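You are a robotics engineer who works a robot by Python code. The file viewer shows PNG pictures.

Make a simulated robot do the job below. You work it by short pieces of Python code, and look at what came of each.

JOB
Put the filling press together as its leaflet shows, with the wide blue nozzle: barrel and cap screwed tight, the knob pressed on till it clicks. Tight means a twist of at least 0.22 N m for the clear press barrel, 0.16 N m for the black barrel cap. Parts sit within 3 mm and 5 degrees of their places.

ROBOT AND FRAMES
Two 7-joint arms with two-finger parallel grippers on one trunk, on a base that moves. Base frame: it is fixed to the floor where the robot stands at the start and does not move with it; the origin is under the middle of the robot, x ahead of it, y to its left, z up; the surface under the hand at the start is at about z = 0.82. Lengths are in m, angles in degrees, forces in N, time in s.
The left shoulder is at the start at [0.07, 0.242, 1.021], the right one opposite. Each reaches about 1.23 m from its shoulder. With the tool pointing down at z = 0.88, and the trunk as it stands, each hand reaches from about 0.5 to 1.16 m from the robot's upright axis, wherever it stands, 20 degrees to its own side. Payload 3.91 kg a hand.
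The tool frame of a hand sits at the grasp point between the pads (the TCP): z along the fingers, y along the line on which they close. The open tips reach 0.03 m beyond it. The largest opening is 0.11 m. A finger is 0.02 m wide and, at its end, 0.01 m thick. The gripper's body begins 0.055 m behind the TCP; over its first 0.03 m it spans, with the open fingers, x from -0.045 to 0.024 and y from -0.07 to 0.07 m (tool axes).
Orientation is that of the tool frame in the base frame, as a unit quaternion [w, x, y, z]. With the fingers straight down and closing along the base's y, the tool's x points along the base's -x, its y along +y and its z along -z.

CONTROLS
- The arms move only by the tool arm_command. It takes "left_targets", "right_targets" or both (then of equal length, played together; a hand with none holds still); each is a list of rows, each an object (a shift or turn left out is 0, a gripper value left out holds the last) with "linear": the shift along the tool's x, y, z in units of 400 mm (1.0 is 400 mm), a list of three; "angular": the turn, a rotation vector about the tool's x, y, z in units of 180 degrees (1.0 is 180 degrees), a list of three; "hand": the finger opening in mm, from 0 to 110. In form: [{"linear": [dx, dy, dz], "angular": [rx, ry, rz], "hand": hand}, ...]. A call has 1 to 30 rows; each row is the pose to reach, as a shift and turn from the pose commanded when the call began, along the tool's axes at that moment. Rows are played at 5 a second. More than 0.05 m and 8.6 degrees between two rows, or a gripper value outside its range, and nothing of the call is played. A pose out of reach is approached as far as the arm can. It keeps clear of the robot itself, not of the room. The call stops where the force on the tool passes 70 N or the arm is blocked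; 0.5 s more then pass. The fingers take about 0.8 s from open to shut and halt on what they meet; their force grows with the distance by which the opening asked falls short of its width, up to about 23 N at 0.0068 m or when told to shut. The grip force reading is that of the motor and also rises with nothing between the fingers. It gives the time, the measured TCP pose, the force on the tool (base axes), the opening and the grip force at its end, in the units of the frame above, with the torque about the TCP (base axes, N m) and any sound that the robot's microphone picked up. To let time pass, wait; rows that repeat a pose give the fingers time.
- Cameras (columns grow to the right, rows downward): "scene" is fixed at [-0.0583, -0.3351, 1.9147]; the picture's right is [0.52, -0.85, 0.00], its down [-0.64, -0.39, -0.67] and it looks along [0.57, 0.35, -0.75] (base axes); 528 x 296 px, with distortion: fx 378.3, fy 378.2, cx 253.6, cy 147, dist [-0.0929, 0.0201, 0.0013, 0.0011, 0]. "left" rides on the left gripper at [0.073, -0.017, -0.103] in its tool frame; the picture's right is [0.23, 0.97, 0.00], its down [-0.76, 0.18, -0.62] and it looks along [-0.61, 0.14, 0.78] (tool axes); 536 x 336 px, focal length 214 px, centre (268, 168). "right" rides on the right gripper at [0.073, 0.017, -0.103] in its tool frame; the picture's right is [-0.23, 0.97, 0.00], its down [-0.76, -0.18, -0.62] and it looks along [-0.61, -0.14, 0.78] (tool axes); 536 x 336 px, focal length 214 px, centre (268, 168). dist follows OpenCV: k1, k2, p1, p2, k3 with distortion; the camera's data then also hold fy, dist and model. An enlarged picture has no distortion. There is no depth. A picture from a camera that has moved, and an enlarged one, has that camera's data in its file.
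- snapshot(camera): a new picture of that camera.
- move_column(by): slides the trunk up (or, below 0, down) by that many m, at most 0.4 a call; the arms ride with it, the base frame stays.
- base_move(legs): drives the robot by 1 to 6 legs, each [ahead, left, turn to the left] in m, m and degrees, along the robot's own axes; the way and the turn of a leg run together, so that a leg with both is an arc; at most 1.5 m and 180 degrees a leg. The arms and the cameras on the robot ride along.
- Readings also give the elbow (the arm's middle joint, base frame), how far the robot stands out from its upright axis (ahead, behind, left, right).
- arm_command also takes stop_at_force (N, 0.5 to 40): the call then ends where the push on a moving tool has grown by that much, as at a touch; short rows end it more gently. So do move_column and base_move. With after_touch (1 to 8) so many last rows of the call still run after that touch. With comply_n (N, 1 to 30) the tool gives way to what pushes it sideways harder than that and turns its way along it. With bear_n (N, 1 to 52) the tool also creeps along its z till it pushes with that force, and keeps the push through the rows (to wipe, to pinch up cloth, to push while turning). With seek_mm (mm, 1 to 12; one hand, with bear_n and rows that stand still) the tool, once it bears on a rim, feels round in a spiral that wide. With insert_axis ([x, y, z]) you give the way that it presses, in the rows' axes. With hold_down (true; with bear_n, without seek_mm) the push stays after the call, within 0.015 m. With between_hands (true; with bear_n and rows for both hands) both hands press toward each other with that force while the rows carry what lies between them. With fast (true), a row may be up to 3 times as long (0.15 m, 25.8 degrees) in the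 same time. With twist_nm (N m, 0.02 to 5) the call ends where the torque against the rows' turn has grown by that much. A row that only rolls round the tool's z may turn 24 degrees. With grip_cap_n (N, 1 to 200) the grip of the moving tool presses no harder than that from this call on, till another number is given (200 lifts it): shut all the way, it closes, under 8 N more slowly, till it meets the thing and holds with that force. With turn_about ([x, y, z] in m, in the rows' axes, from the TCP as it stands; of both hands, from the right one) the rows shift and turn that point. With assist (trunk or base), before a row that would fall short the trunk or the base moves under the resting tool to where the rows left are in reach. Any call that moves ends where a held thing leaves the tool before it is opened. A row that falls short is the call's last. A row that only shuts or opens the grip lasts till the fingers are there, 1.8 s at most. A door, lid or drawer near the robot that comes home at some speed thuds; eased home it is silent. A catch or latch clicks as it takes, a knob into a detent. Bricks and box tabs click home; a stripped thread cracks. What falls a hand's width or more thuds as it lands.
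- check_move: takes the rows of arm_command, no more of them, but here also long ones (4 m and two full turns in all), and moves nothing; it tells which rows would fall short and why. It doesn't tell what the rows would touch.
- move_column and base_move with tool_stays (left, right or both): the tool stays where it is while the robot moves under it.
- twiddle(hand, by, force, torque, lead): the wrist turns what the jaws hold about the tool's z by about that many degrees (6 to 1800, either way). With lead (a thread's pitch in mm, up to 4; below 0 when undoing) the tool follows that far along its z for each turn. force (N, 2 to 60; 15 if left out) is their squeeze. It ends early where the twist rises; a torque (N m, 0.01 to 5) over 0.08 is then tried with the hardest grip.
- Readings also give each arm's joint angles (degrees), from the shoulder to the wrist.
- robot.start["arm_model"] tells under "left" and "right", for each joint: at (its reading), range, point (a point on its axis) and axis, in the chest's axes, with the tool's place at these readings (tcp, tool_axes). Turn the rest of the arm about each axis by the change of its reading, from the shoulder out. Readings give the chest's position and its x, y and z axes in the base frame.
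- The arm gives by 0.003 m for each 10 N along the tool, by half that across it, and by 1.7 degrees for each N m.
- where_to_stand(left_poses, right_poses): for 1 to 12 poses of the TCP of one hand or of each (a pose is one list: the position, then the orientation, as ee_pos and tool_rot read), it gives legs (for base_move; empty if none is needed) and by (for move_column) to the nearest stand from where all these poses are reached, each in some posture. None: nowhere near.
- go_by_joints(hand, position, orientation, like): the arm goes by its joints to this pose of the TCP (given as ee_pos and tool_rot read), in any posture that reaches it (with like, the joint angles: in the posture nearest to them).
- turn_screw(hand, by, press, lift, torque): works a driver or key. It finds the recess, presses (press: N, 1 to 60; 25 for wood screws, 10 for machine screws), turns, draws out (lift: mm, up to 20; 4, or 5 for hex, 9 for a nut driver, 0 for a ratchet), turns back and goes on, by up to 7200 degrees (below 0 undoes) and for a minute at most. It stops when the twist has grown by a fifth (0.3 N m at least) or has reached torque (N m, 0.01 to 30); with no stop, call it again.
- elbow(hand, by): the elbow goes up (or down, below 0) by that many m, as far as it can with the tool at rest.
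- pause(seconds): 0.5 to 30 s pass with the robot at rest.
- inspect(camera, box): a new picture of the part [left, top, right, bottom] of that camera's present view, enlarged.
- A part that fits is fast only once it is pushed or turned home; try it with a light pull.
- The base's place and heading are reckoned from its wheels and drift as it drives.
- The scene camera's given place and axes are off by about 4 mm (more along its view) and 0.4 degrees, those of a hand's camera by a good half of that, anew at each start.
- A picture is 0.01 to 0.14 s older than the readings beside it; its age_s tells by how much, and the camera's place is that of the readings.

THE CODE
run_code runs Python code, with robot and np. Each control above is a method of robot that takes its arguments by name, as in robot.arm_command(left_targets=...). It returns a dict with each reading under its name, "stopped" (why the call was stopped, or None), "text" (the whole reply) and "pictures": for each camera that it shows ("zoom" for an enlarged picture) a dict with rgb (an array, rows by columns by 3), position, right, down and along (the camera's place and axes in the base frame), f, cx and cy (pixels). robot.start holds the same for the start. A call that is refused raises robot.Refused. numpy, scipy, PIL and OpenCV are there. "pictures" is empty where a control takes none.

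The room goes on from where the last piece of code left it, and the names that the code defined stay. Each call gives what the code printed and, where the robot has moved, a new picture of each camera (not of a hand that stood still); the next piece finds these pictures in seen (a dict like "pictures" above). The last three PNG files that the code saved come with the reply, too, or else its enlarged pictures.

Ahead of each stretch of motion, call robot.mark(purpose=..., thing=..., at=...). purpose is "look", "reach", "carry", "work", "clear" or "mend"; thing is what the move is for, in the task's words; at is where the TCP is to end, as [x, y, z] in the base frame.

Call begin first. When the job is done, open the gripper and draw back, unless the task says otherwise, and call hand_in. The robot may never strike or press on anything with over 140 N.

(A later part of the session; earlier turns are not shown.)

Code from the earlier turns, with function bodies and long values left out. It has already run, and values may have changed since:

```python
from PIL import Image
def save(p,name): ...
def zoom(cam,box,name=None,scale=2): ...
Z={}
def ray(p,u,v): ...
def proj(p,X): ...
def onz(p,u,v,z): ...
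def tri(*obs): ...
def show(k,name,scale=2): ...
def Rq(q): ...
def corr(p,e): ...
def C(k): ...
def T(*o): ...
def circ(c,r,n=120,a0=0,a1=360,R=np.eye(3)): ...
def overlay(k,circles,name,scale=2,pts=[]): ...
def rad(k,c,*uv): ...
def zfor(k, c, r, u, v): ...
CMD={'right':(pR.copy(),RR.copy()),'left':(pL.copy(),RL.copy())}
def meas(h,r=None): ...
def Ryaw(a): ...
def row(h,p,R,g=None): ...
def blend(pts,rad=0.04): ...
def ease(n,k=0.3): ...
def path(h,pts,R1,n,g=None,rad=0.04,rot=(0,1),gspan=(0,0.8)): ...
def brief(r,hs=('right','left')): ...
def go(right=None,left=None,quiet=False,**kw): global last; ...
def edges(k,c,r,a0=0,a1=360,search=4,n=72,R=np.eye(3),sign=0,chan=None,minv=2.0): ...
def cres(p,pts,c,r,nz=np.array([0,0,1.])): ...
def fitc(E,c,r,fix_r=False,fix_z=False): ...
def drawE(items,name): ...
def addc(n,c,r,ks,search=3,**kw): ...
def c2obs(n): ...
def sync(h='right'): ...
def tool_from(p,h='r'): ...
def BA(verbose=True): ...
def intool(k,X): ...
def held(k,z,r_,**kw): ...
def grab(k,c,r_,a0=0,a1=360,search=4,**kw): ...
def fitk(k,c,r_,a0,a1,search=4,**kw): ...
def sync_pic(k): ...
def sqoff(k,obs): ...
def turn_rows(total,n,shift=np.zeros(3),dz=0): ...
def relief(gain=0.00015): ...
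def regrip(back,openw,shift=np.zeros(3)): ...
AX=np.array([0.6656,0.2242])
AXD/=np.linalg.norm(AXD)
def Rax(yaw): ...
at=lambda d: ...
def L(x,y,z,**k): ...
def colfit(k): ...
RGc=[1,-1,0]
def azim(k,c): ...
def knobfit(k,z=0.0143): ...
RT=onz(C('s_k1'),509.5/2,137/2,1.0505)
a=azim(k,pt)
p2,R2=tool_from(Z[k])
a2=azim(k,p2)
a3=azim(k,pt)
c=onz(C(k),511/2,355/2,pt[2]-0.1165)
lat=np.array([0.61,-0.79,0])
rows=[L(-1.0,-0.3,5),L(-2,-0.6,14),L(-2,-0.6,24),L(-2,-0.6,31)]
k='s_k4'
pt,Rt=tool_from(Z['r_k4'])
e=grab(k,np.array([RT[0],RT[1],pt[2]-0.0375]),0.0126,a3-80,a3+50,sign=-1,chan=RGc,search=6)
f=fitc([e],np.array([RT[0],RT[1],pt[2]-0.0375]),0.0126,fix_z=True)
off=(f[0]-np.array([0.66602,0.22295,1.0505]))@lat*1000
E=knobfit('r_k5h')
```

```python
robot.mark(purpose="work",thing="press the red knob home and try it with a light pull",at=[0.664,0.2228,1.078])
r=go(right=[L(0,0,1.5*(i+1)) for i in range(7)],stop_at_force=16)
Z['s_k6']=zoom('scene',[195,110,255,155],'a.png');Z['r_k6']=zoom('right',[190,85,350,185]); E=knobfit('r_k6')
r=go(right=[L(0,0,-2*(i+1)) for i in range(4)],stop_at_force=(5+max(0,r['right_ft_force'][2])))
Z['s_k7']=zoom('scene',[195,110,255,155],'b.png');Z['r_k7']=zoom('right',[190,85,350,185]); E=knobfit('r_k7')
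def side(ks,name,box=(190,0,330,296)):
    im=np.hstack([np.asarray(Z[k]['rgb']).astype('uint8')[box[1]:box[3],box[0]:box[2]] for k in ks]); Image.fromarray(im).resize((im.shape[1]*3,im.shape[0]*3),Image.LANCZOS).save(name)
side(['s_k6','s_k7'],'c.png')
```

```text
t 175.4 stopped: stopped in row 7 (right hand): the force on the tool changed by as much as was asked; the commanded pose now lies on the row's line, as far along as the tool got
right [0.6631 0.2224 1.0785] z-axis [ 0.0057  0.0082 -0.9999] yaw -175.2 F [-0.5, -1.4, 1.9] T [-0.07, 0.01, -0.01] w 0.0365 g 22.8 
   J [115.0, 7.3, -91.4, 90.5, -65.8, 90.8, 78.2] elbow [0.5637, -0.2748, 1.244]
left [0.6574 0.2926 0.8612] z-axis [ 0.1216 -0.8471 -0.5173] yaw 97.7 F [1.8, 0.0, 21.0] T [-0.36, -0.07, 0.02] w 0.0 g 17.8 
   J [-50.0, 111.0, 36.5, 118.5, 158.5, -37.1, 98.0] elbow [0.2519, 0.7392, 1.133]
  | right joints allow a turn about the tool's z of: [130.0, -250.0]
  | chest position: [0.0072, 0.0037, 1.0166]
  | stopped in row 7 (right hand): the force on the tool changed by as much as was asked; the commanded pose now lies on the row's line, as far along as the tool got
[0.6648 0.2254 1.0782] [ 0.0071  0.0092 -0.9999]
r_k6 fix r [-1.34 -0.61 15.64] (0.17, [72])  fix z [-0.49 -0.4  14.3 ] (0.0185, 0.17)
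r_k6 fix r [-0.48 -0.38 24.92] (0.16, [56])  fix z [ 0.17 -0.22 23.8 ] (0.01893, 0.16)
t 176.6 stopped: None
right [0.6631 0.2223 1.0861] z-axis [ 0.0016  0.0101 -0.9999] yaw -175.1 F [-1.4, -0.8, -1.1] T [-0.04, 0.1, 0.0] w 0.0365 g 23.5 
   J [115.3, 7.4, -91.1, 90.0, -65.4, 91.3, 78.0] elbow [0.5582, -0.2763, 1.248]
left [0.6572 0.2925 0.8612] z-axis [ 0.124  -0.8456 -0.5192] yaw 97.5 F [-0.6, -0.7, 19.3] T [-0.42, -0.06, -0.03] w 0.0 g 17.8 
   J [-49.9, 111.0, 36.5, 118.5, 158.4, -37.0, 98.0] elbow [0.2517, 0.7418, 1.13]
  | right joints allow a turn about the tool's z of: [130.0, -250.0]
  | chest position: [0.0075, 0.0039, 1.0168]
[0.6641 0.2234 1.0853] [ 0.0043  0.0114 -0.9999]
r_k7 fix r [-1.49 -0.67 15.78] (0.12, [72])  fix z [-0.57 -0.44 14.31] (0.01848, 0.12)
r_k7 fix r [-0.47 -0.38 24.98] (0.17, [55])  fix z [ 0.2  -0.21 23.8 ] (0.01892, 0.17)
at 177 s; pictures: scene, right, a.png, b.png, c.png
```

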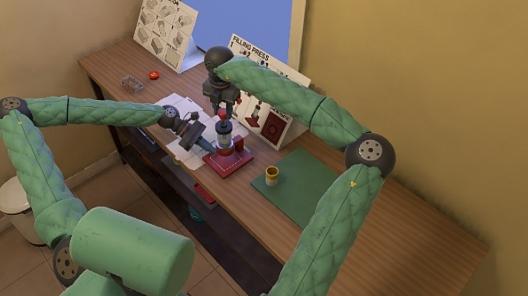

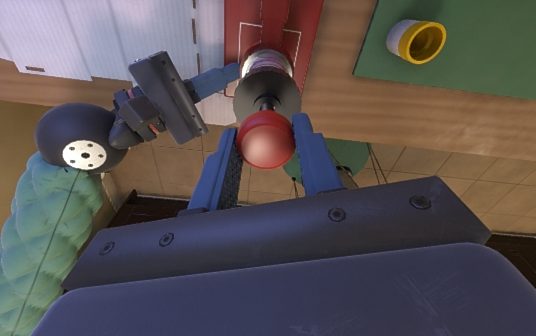

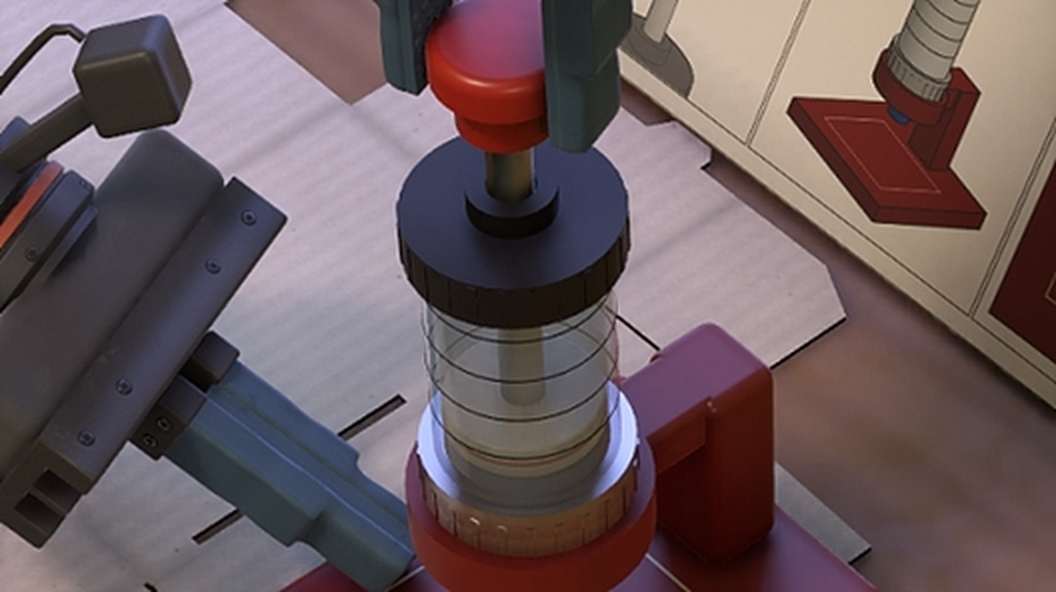

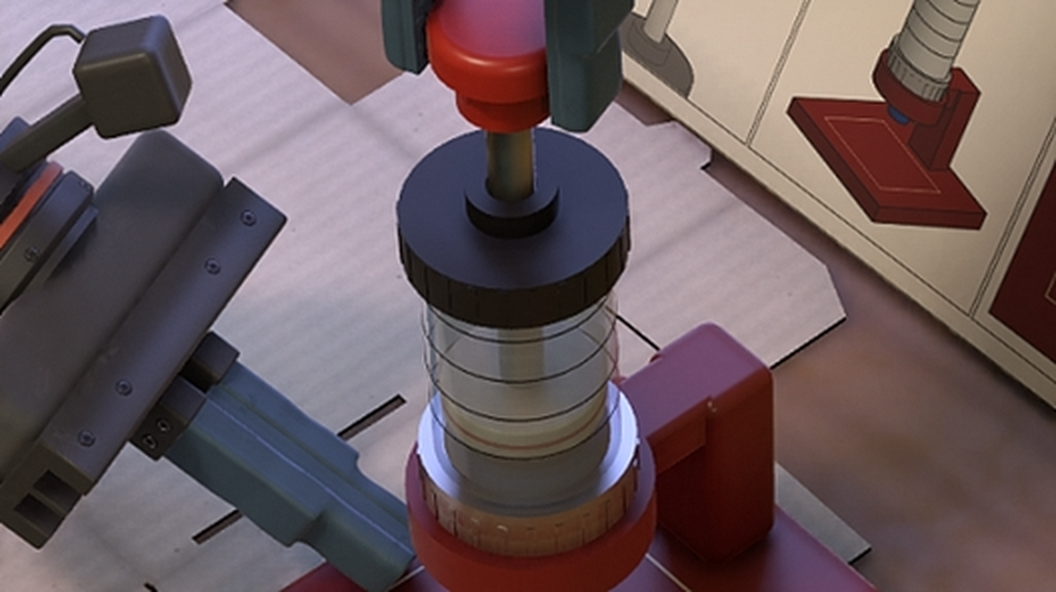

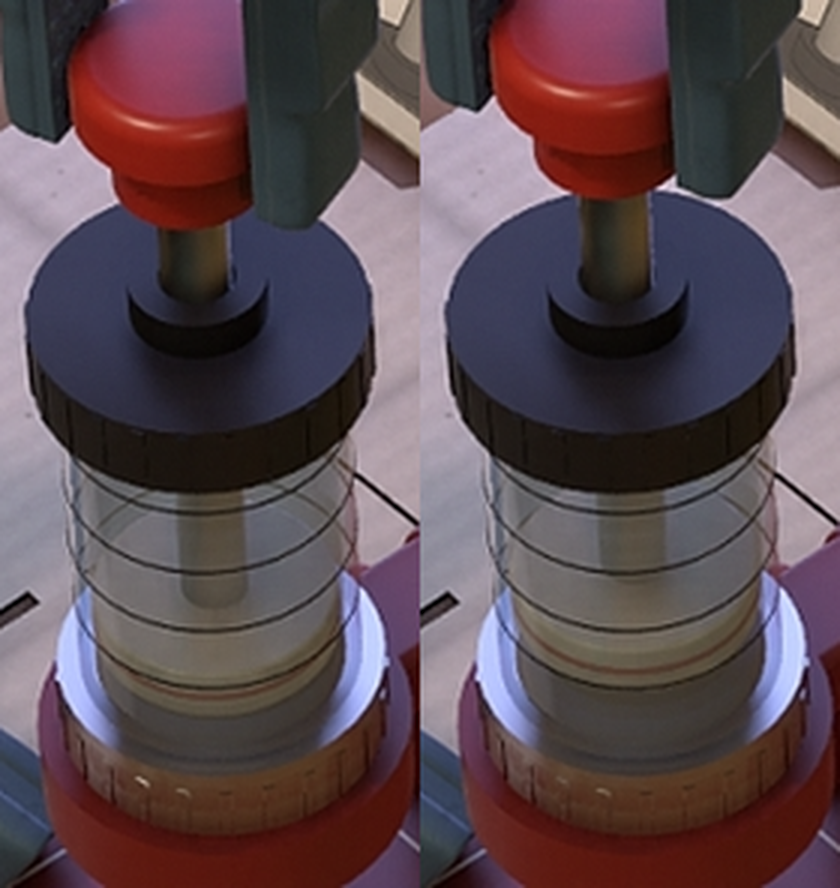

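```python
robot.mark(purpose="work",thing="set the plunger and knob back down",at=[0.664,0.2228,1.078])
r=go(right=[L(0,0,2*(i+1)) for i in range(7)],stop_at_force=6)
pt,Rt=meas('right')
if pt[2]<1.0805:
    robot.mark(purpose="clear",thing="red knob",at=[0.64,-0.03,1.15])
    r=go(right=[{'hand':60}],quiet=True)
    CMD['right']=meas('right');p0,R0=CMD['right']
    rows=path('right',[p0+[0,0,0.075],[0.64,-0.03,1.15]],R0,13,g=100,rad=0.03)
    ck=robot.check_move(right_targets=rows)['text'];print(ck)
    if 'every row' in ck: r=go(right=rows)
    CMD['left']=meas('left');p0,R0=CMD['left']; end=p0+[-0.05,0.12,0.15]
    robot.mark(purpose="clear",thing="red press stand",at=[float(x) for x in end])
    rows=path('left',[p0+[0,0.002,0.022],end],R0,13,g=100,rad=0.012,gspan=(0.3,1))
    ck=robot.check_move(left_targets=rows)['text'];print(ck)
    if 'every row' in ck: r=go(left=rows)
Z['s_f1']=zoom('scene',[180,105,280,180],'a.png');Z['s_f2']=zoom('scene',[150,20,380,250],'b.png')
```

```text
t 178.5 stopped: stopped in row 7 (right hand): the force on the tool changed by as much as was asked; the commanded pose now lies on the row's line, as far along as the tool got
right [0.6646 0.2228 1.0775] z-axis [ 0.0057  0.0082 -0.9999] yaw -175.2 F [-0.7, -0.9, 0.8] T [-0.13, 0.0, -0.01] w 0.0365 g 22.8 
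   J [115.0, 7.3, -91.4, 90.4, -65.9, 90.9, 78.2] elbow [0.5589, -0.2747, 1.2459]
left [0.657  0.2925 0.8612] z-axis [ 0.1208 -0.8456 -0.5199] yaw 97.5 F [-0.1, -1.2, 20.2] T [-0.4, -0.05, -0.02] w 0.0 g 17.8 
   J [-50.0, 111.0, 36.5, 118.5, 158.4, -37.1, 98.0] elbow [0.253, 0.7385, 1.1337]
  | right joints allow a turn about the tool's z of: [130.0, -250.0]
  | chest position: [0.0072, 0.0038, 1.0167]
  | stopped in row 7 (right hand): the force on the tool changed by as much as was asked; the commanded pose now lies on the row's line, as far along as the tool got
every row is in reach
t 182.2 stopped: None
right [ 0.6391 -0.0315  1.1511] z-axis [ 0.0072  0.0183 -0.9998] yaw -175.0 F [-0.3, 0.2, 0.9] T [-0.01, 0.0, 0.0] w 0.1003 g 0.1 
   J [118.2, 33.0, -87.4, 106.8, -62.2, 98.7, 71.8] elbow [0.4848, -0.5084, 1.2413]
left [0.6569 0.2923 0.8612] z-axis [ 0.1208 -0.8456 -0.5199] yaw 97.5 F [-0.4, -0.4, 19.6] T [-0.41, -0.05, -0.06] w 0.0 g 17.8 
   J [-50.1, 110.8, 36.5, 118.4, 158.5, -37.2, 97.8] elbow [0.2504, 0.7407, 1.1328]
  | right joints allow a turn about the tool's z of: [130.0, -250.0]
  | chest position: [0.0069, 0.002, 1.0173]
every row is in reach
t 185.3 stopped: None
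right [ 0.639  -0.0313  1.1508] z-axis [ 0.0054  0.0143 -0.9999] yaw -175.0 F [0.3, 0.1, 0.6] T [0.01, 0.02, 0.02] w 0.1003 g 0.0 
   J [118.3, 33.1, -87.3, 107.0, -62.2, 98.7, 71.8] elbow [0.4852, -0.508, 1.2476]
left [0.6067 0.4112 1.0055] z-axis [ 0.1182 -0.8418 -0.5267] yaw 98.0 F [0.6, -0.1, 0.6] T [0.02, 0.03, 0.01] w 0.1001 g 0.1 
   J [-24.3, 95.0, 32.3, 116.8, 147.1, -61.8, 116.3] elbow [0.1272, 0.7801, 1.0697]
  | left joints allow a turn about the tool's z of: [290.0, -70.0]
  | chest position: [0.0075, 0.0028, 1.0169]
at 185 s; pictures: scene, right, left, a.png, b.png
```

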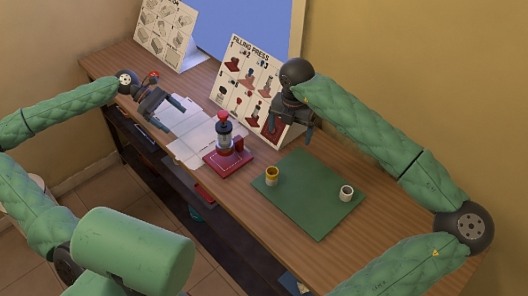

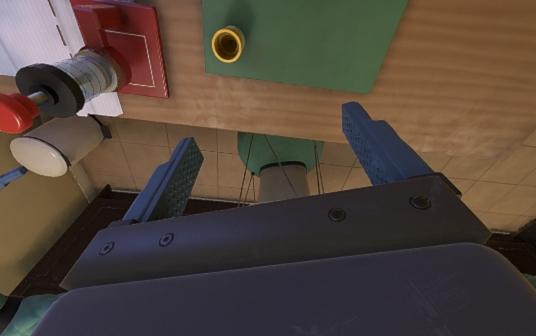

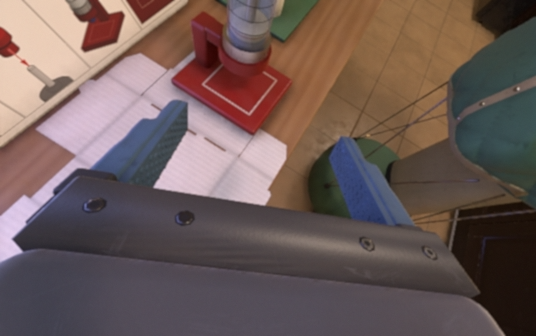

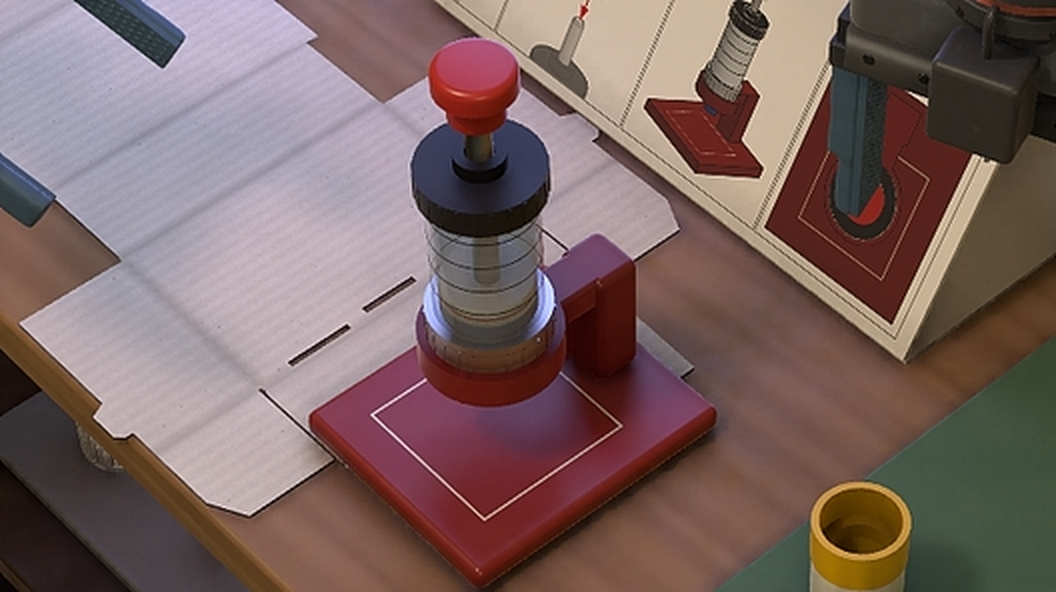

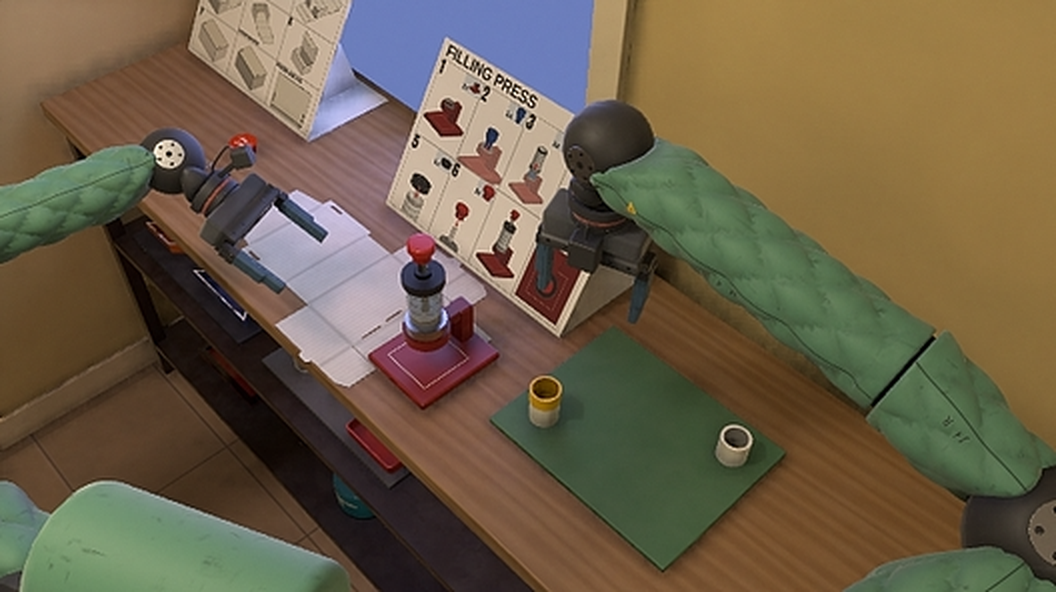

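```python
Z['s_f3']=zoom('scene',[190,105,260,155])
ax=lambda z: np.array([*AX,0.9205])-AXD*(z-0.9205)
k='s_f3'
for n,z,r_,a0,a1,kw in [('knob stem',1.0405,0.0126,a3-70,a3+70,dict(sign=-1,chan=RGc)),('cap top',1.008,0.0291,a3+100,a3+260,dict(sign=1)),('barrel collar',0.9205,0.0296,a3-90,a3+90,dict(sign=-1))]:
    f=fitc([grab(k,ax(z),r_,a0,a1,search=4,**kw)],ax(z),r_,fix_z=True); print(n,'off mm',np.round((f[0]-ax(z))*1000,1),f[1:])
overlay(k,[(ax(1.0405),0.0126),(ax(1.008),0.0291),(ax(0.9205),0.0296)],'a.png')
Z['l_f']=zoom('left',[170,0,330,110],'b.png')
```

```text
knob stem off mm [-1.9 -1.4 -0. ] (0.01272, 0.06, [72])
cap top off mm [ 0.5  0.5 -0. ] (0.02941, 0.1, [64])
barrel collar off mm [-0.4 -0.1  0. ] (0.0295, 0.16, [46])
at 185 s; pictures: a.png, b.png
```

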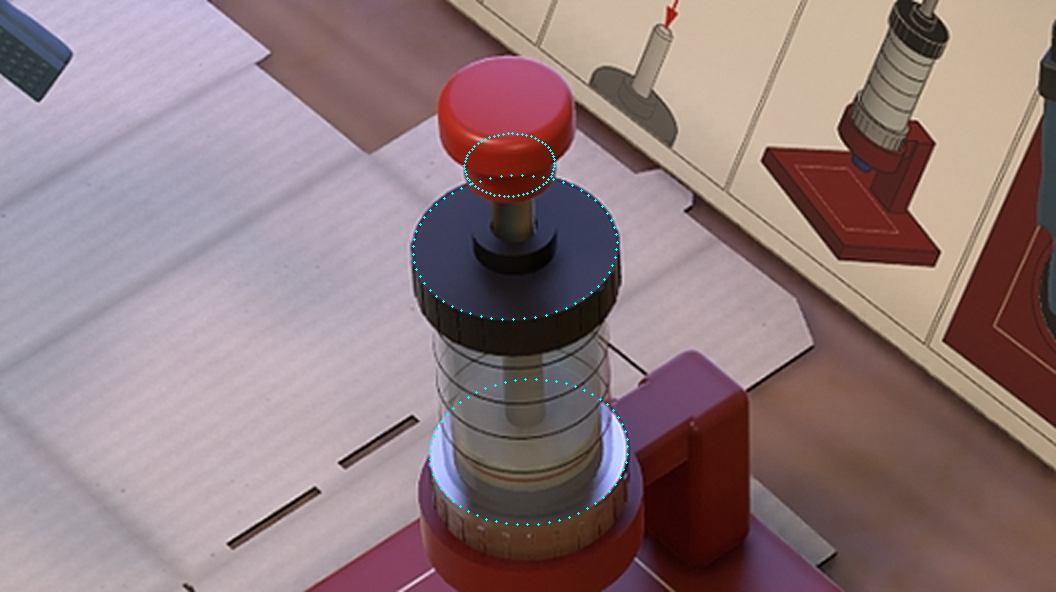

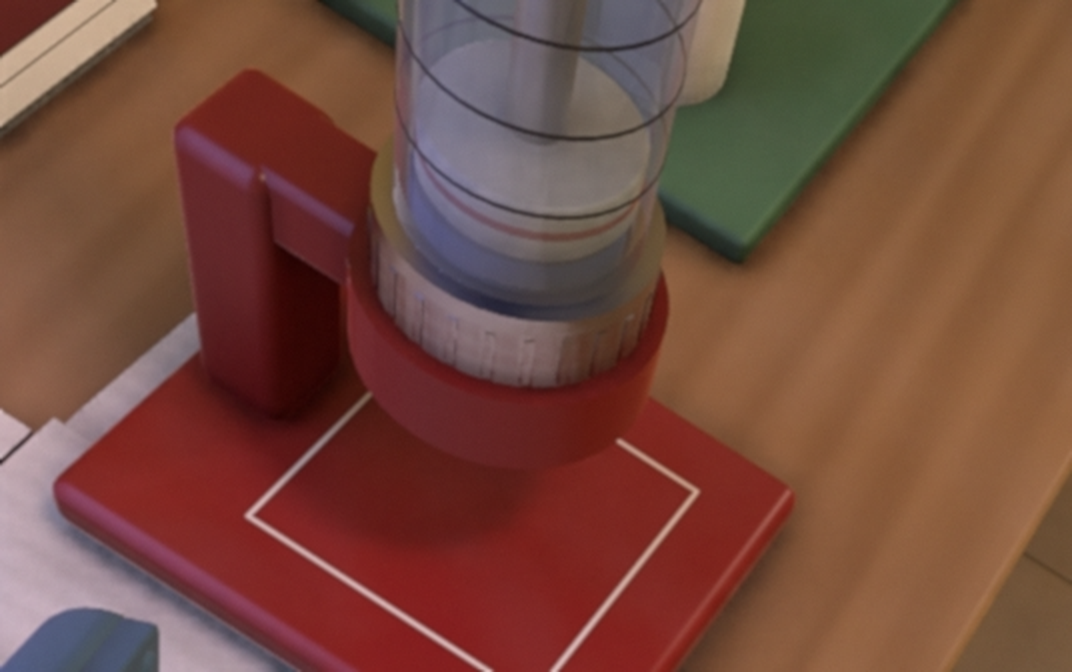

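Request:
hand_in()

```text
Handed in.
```

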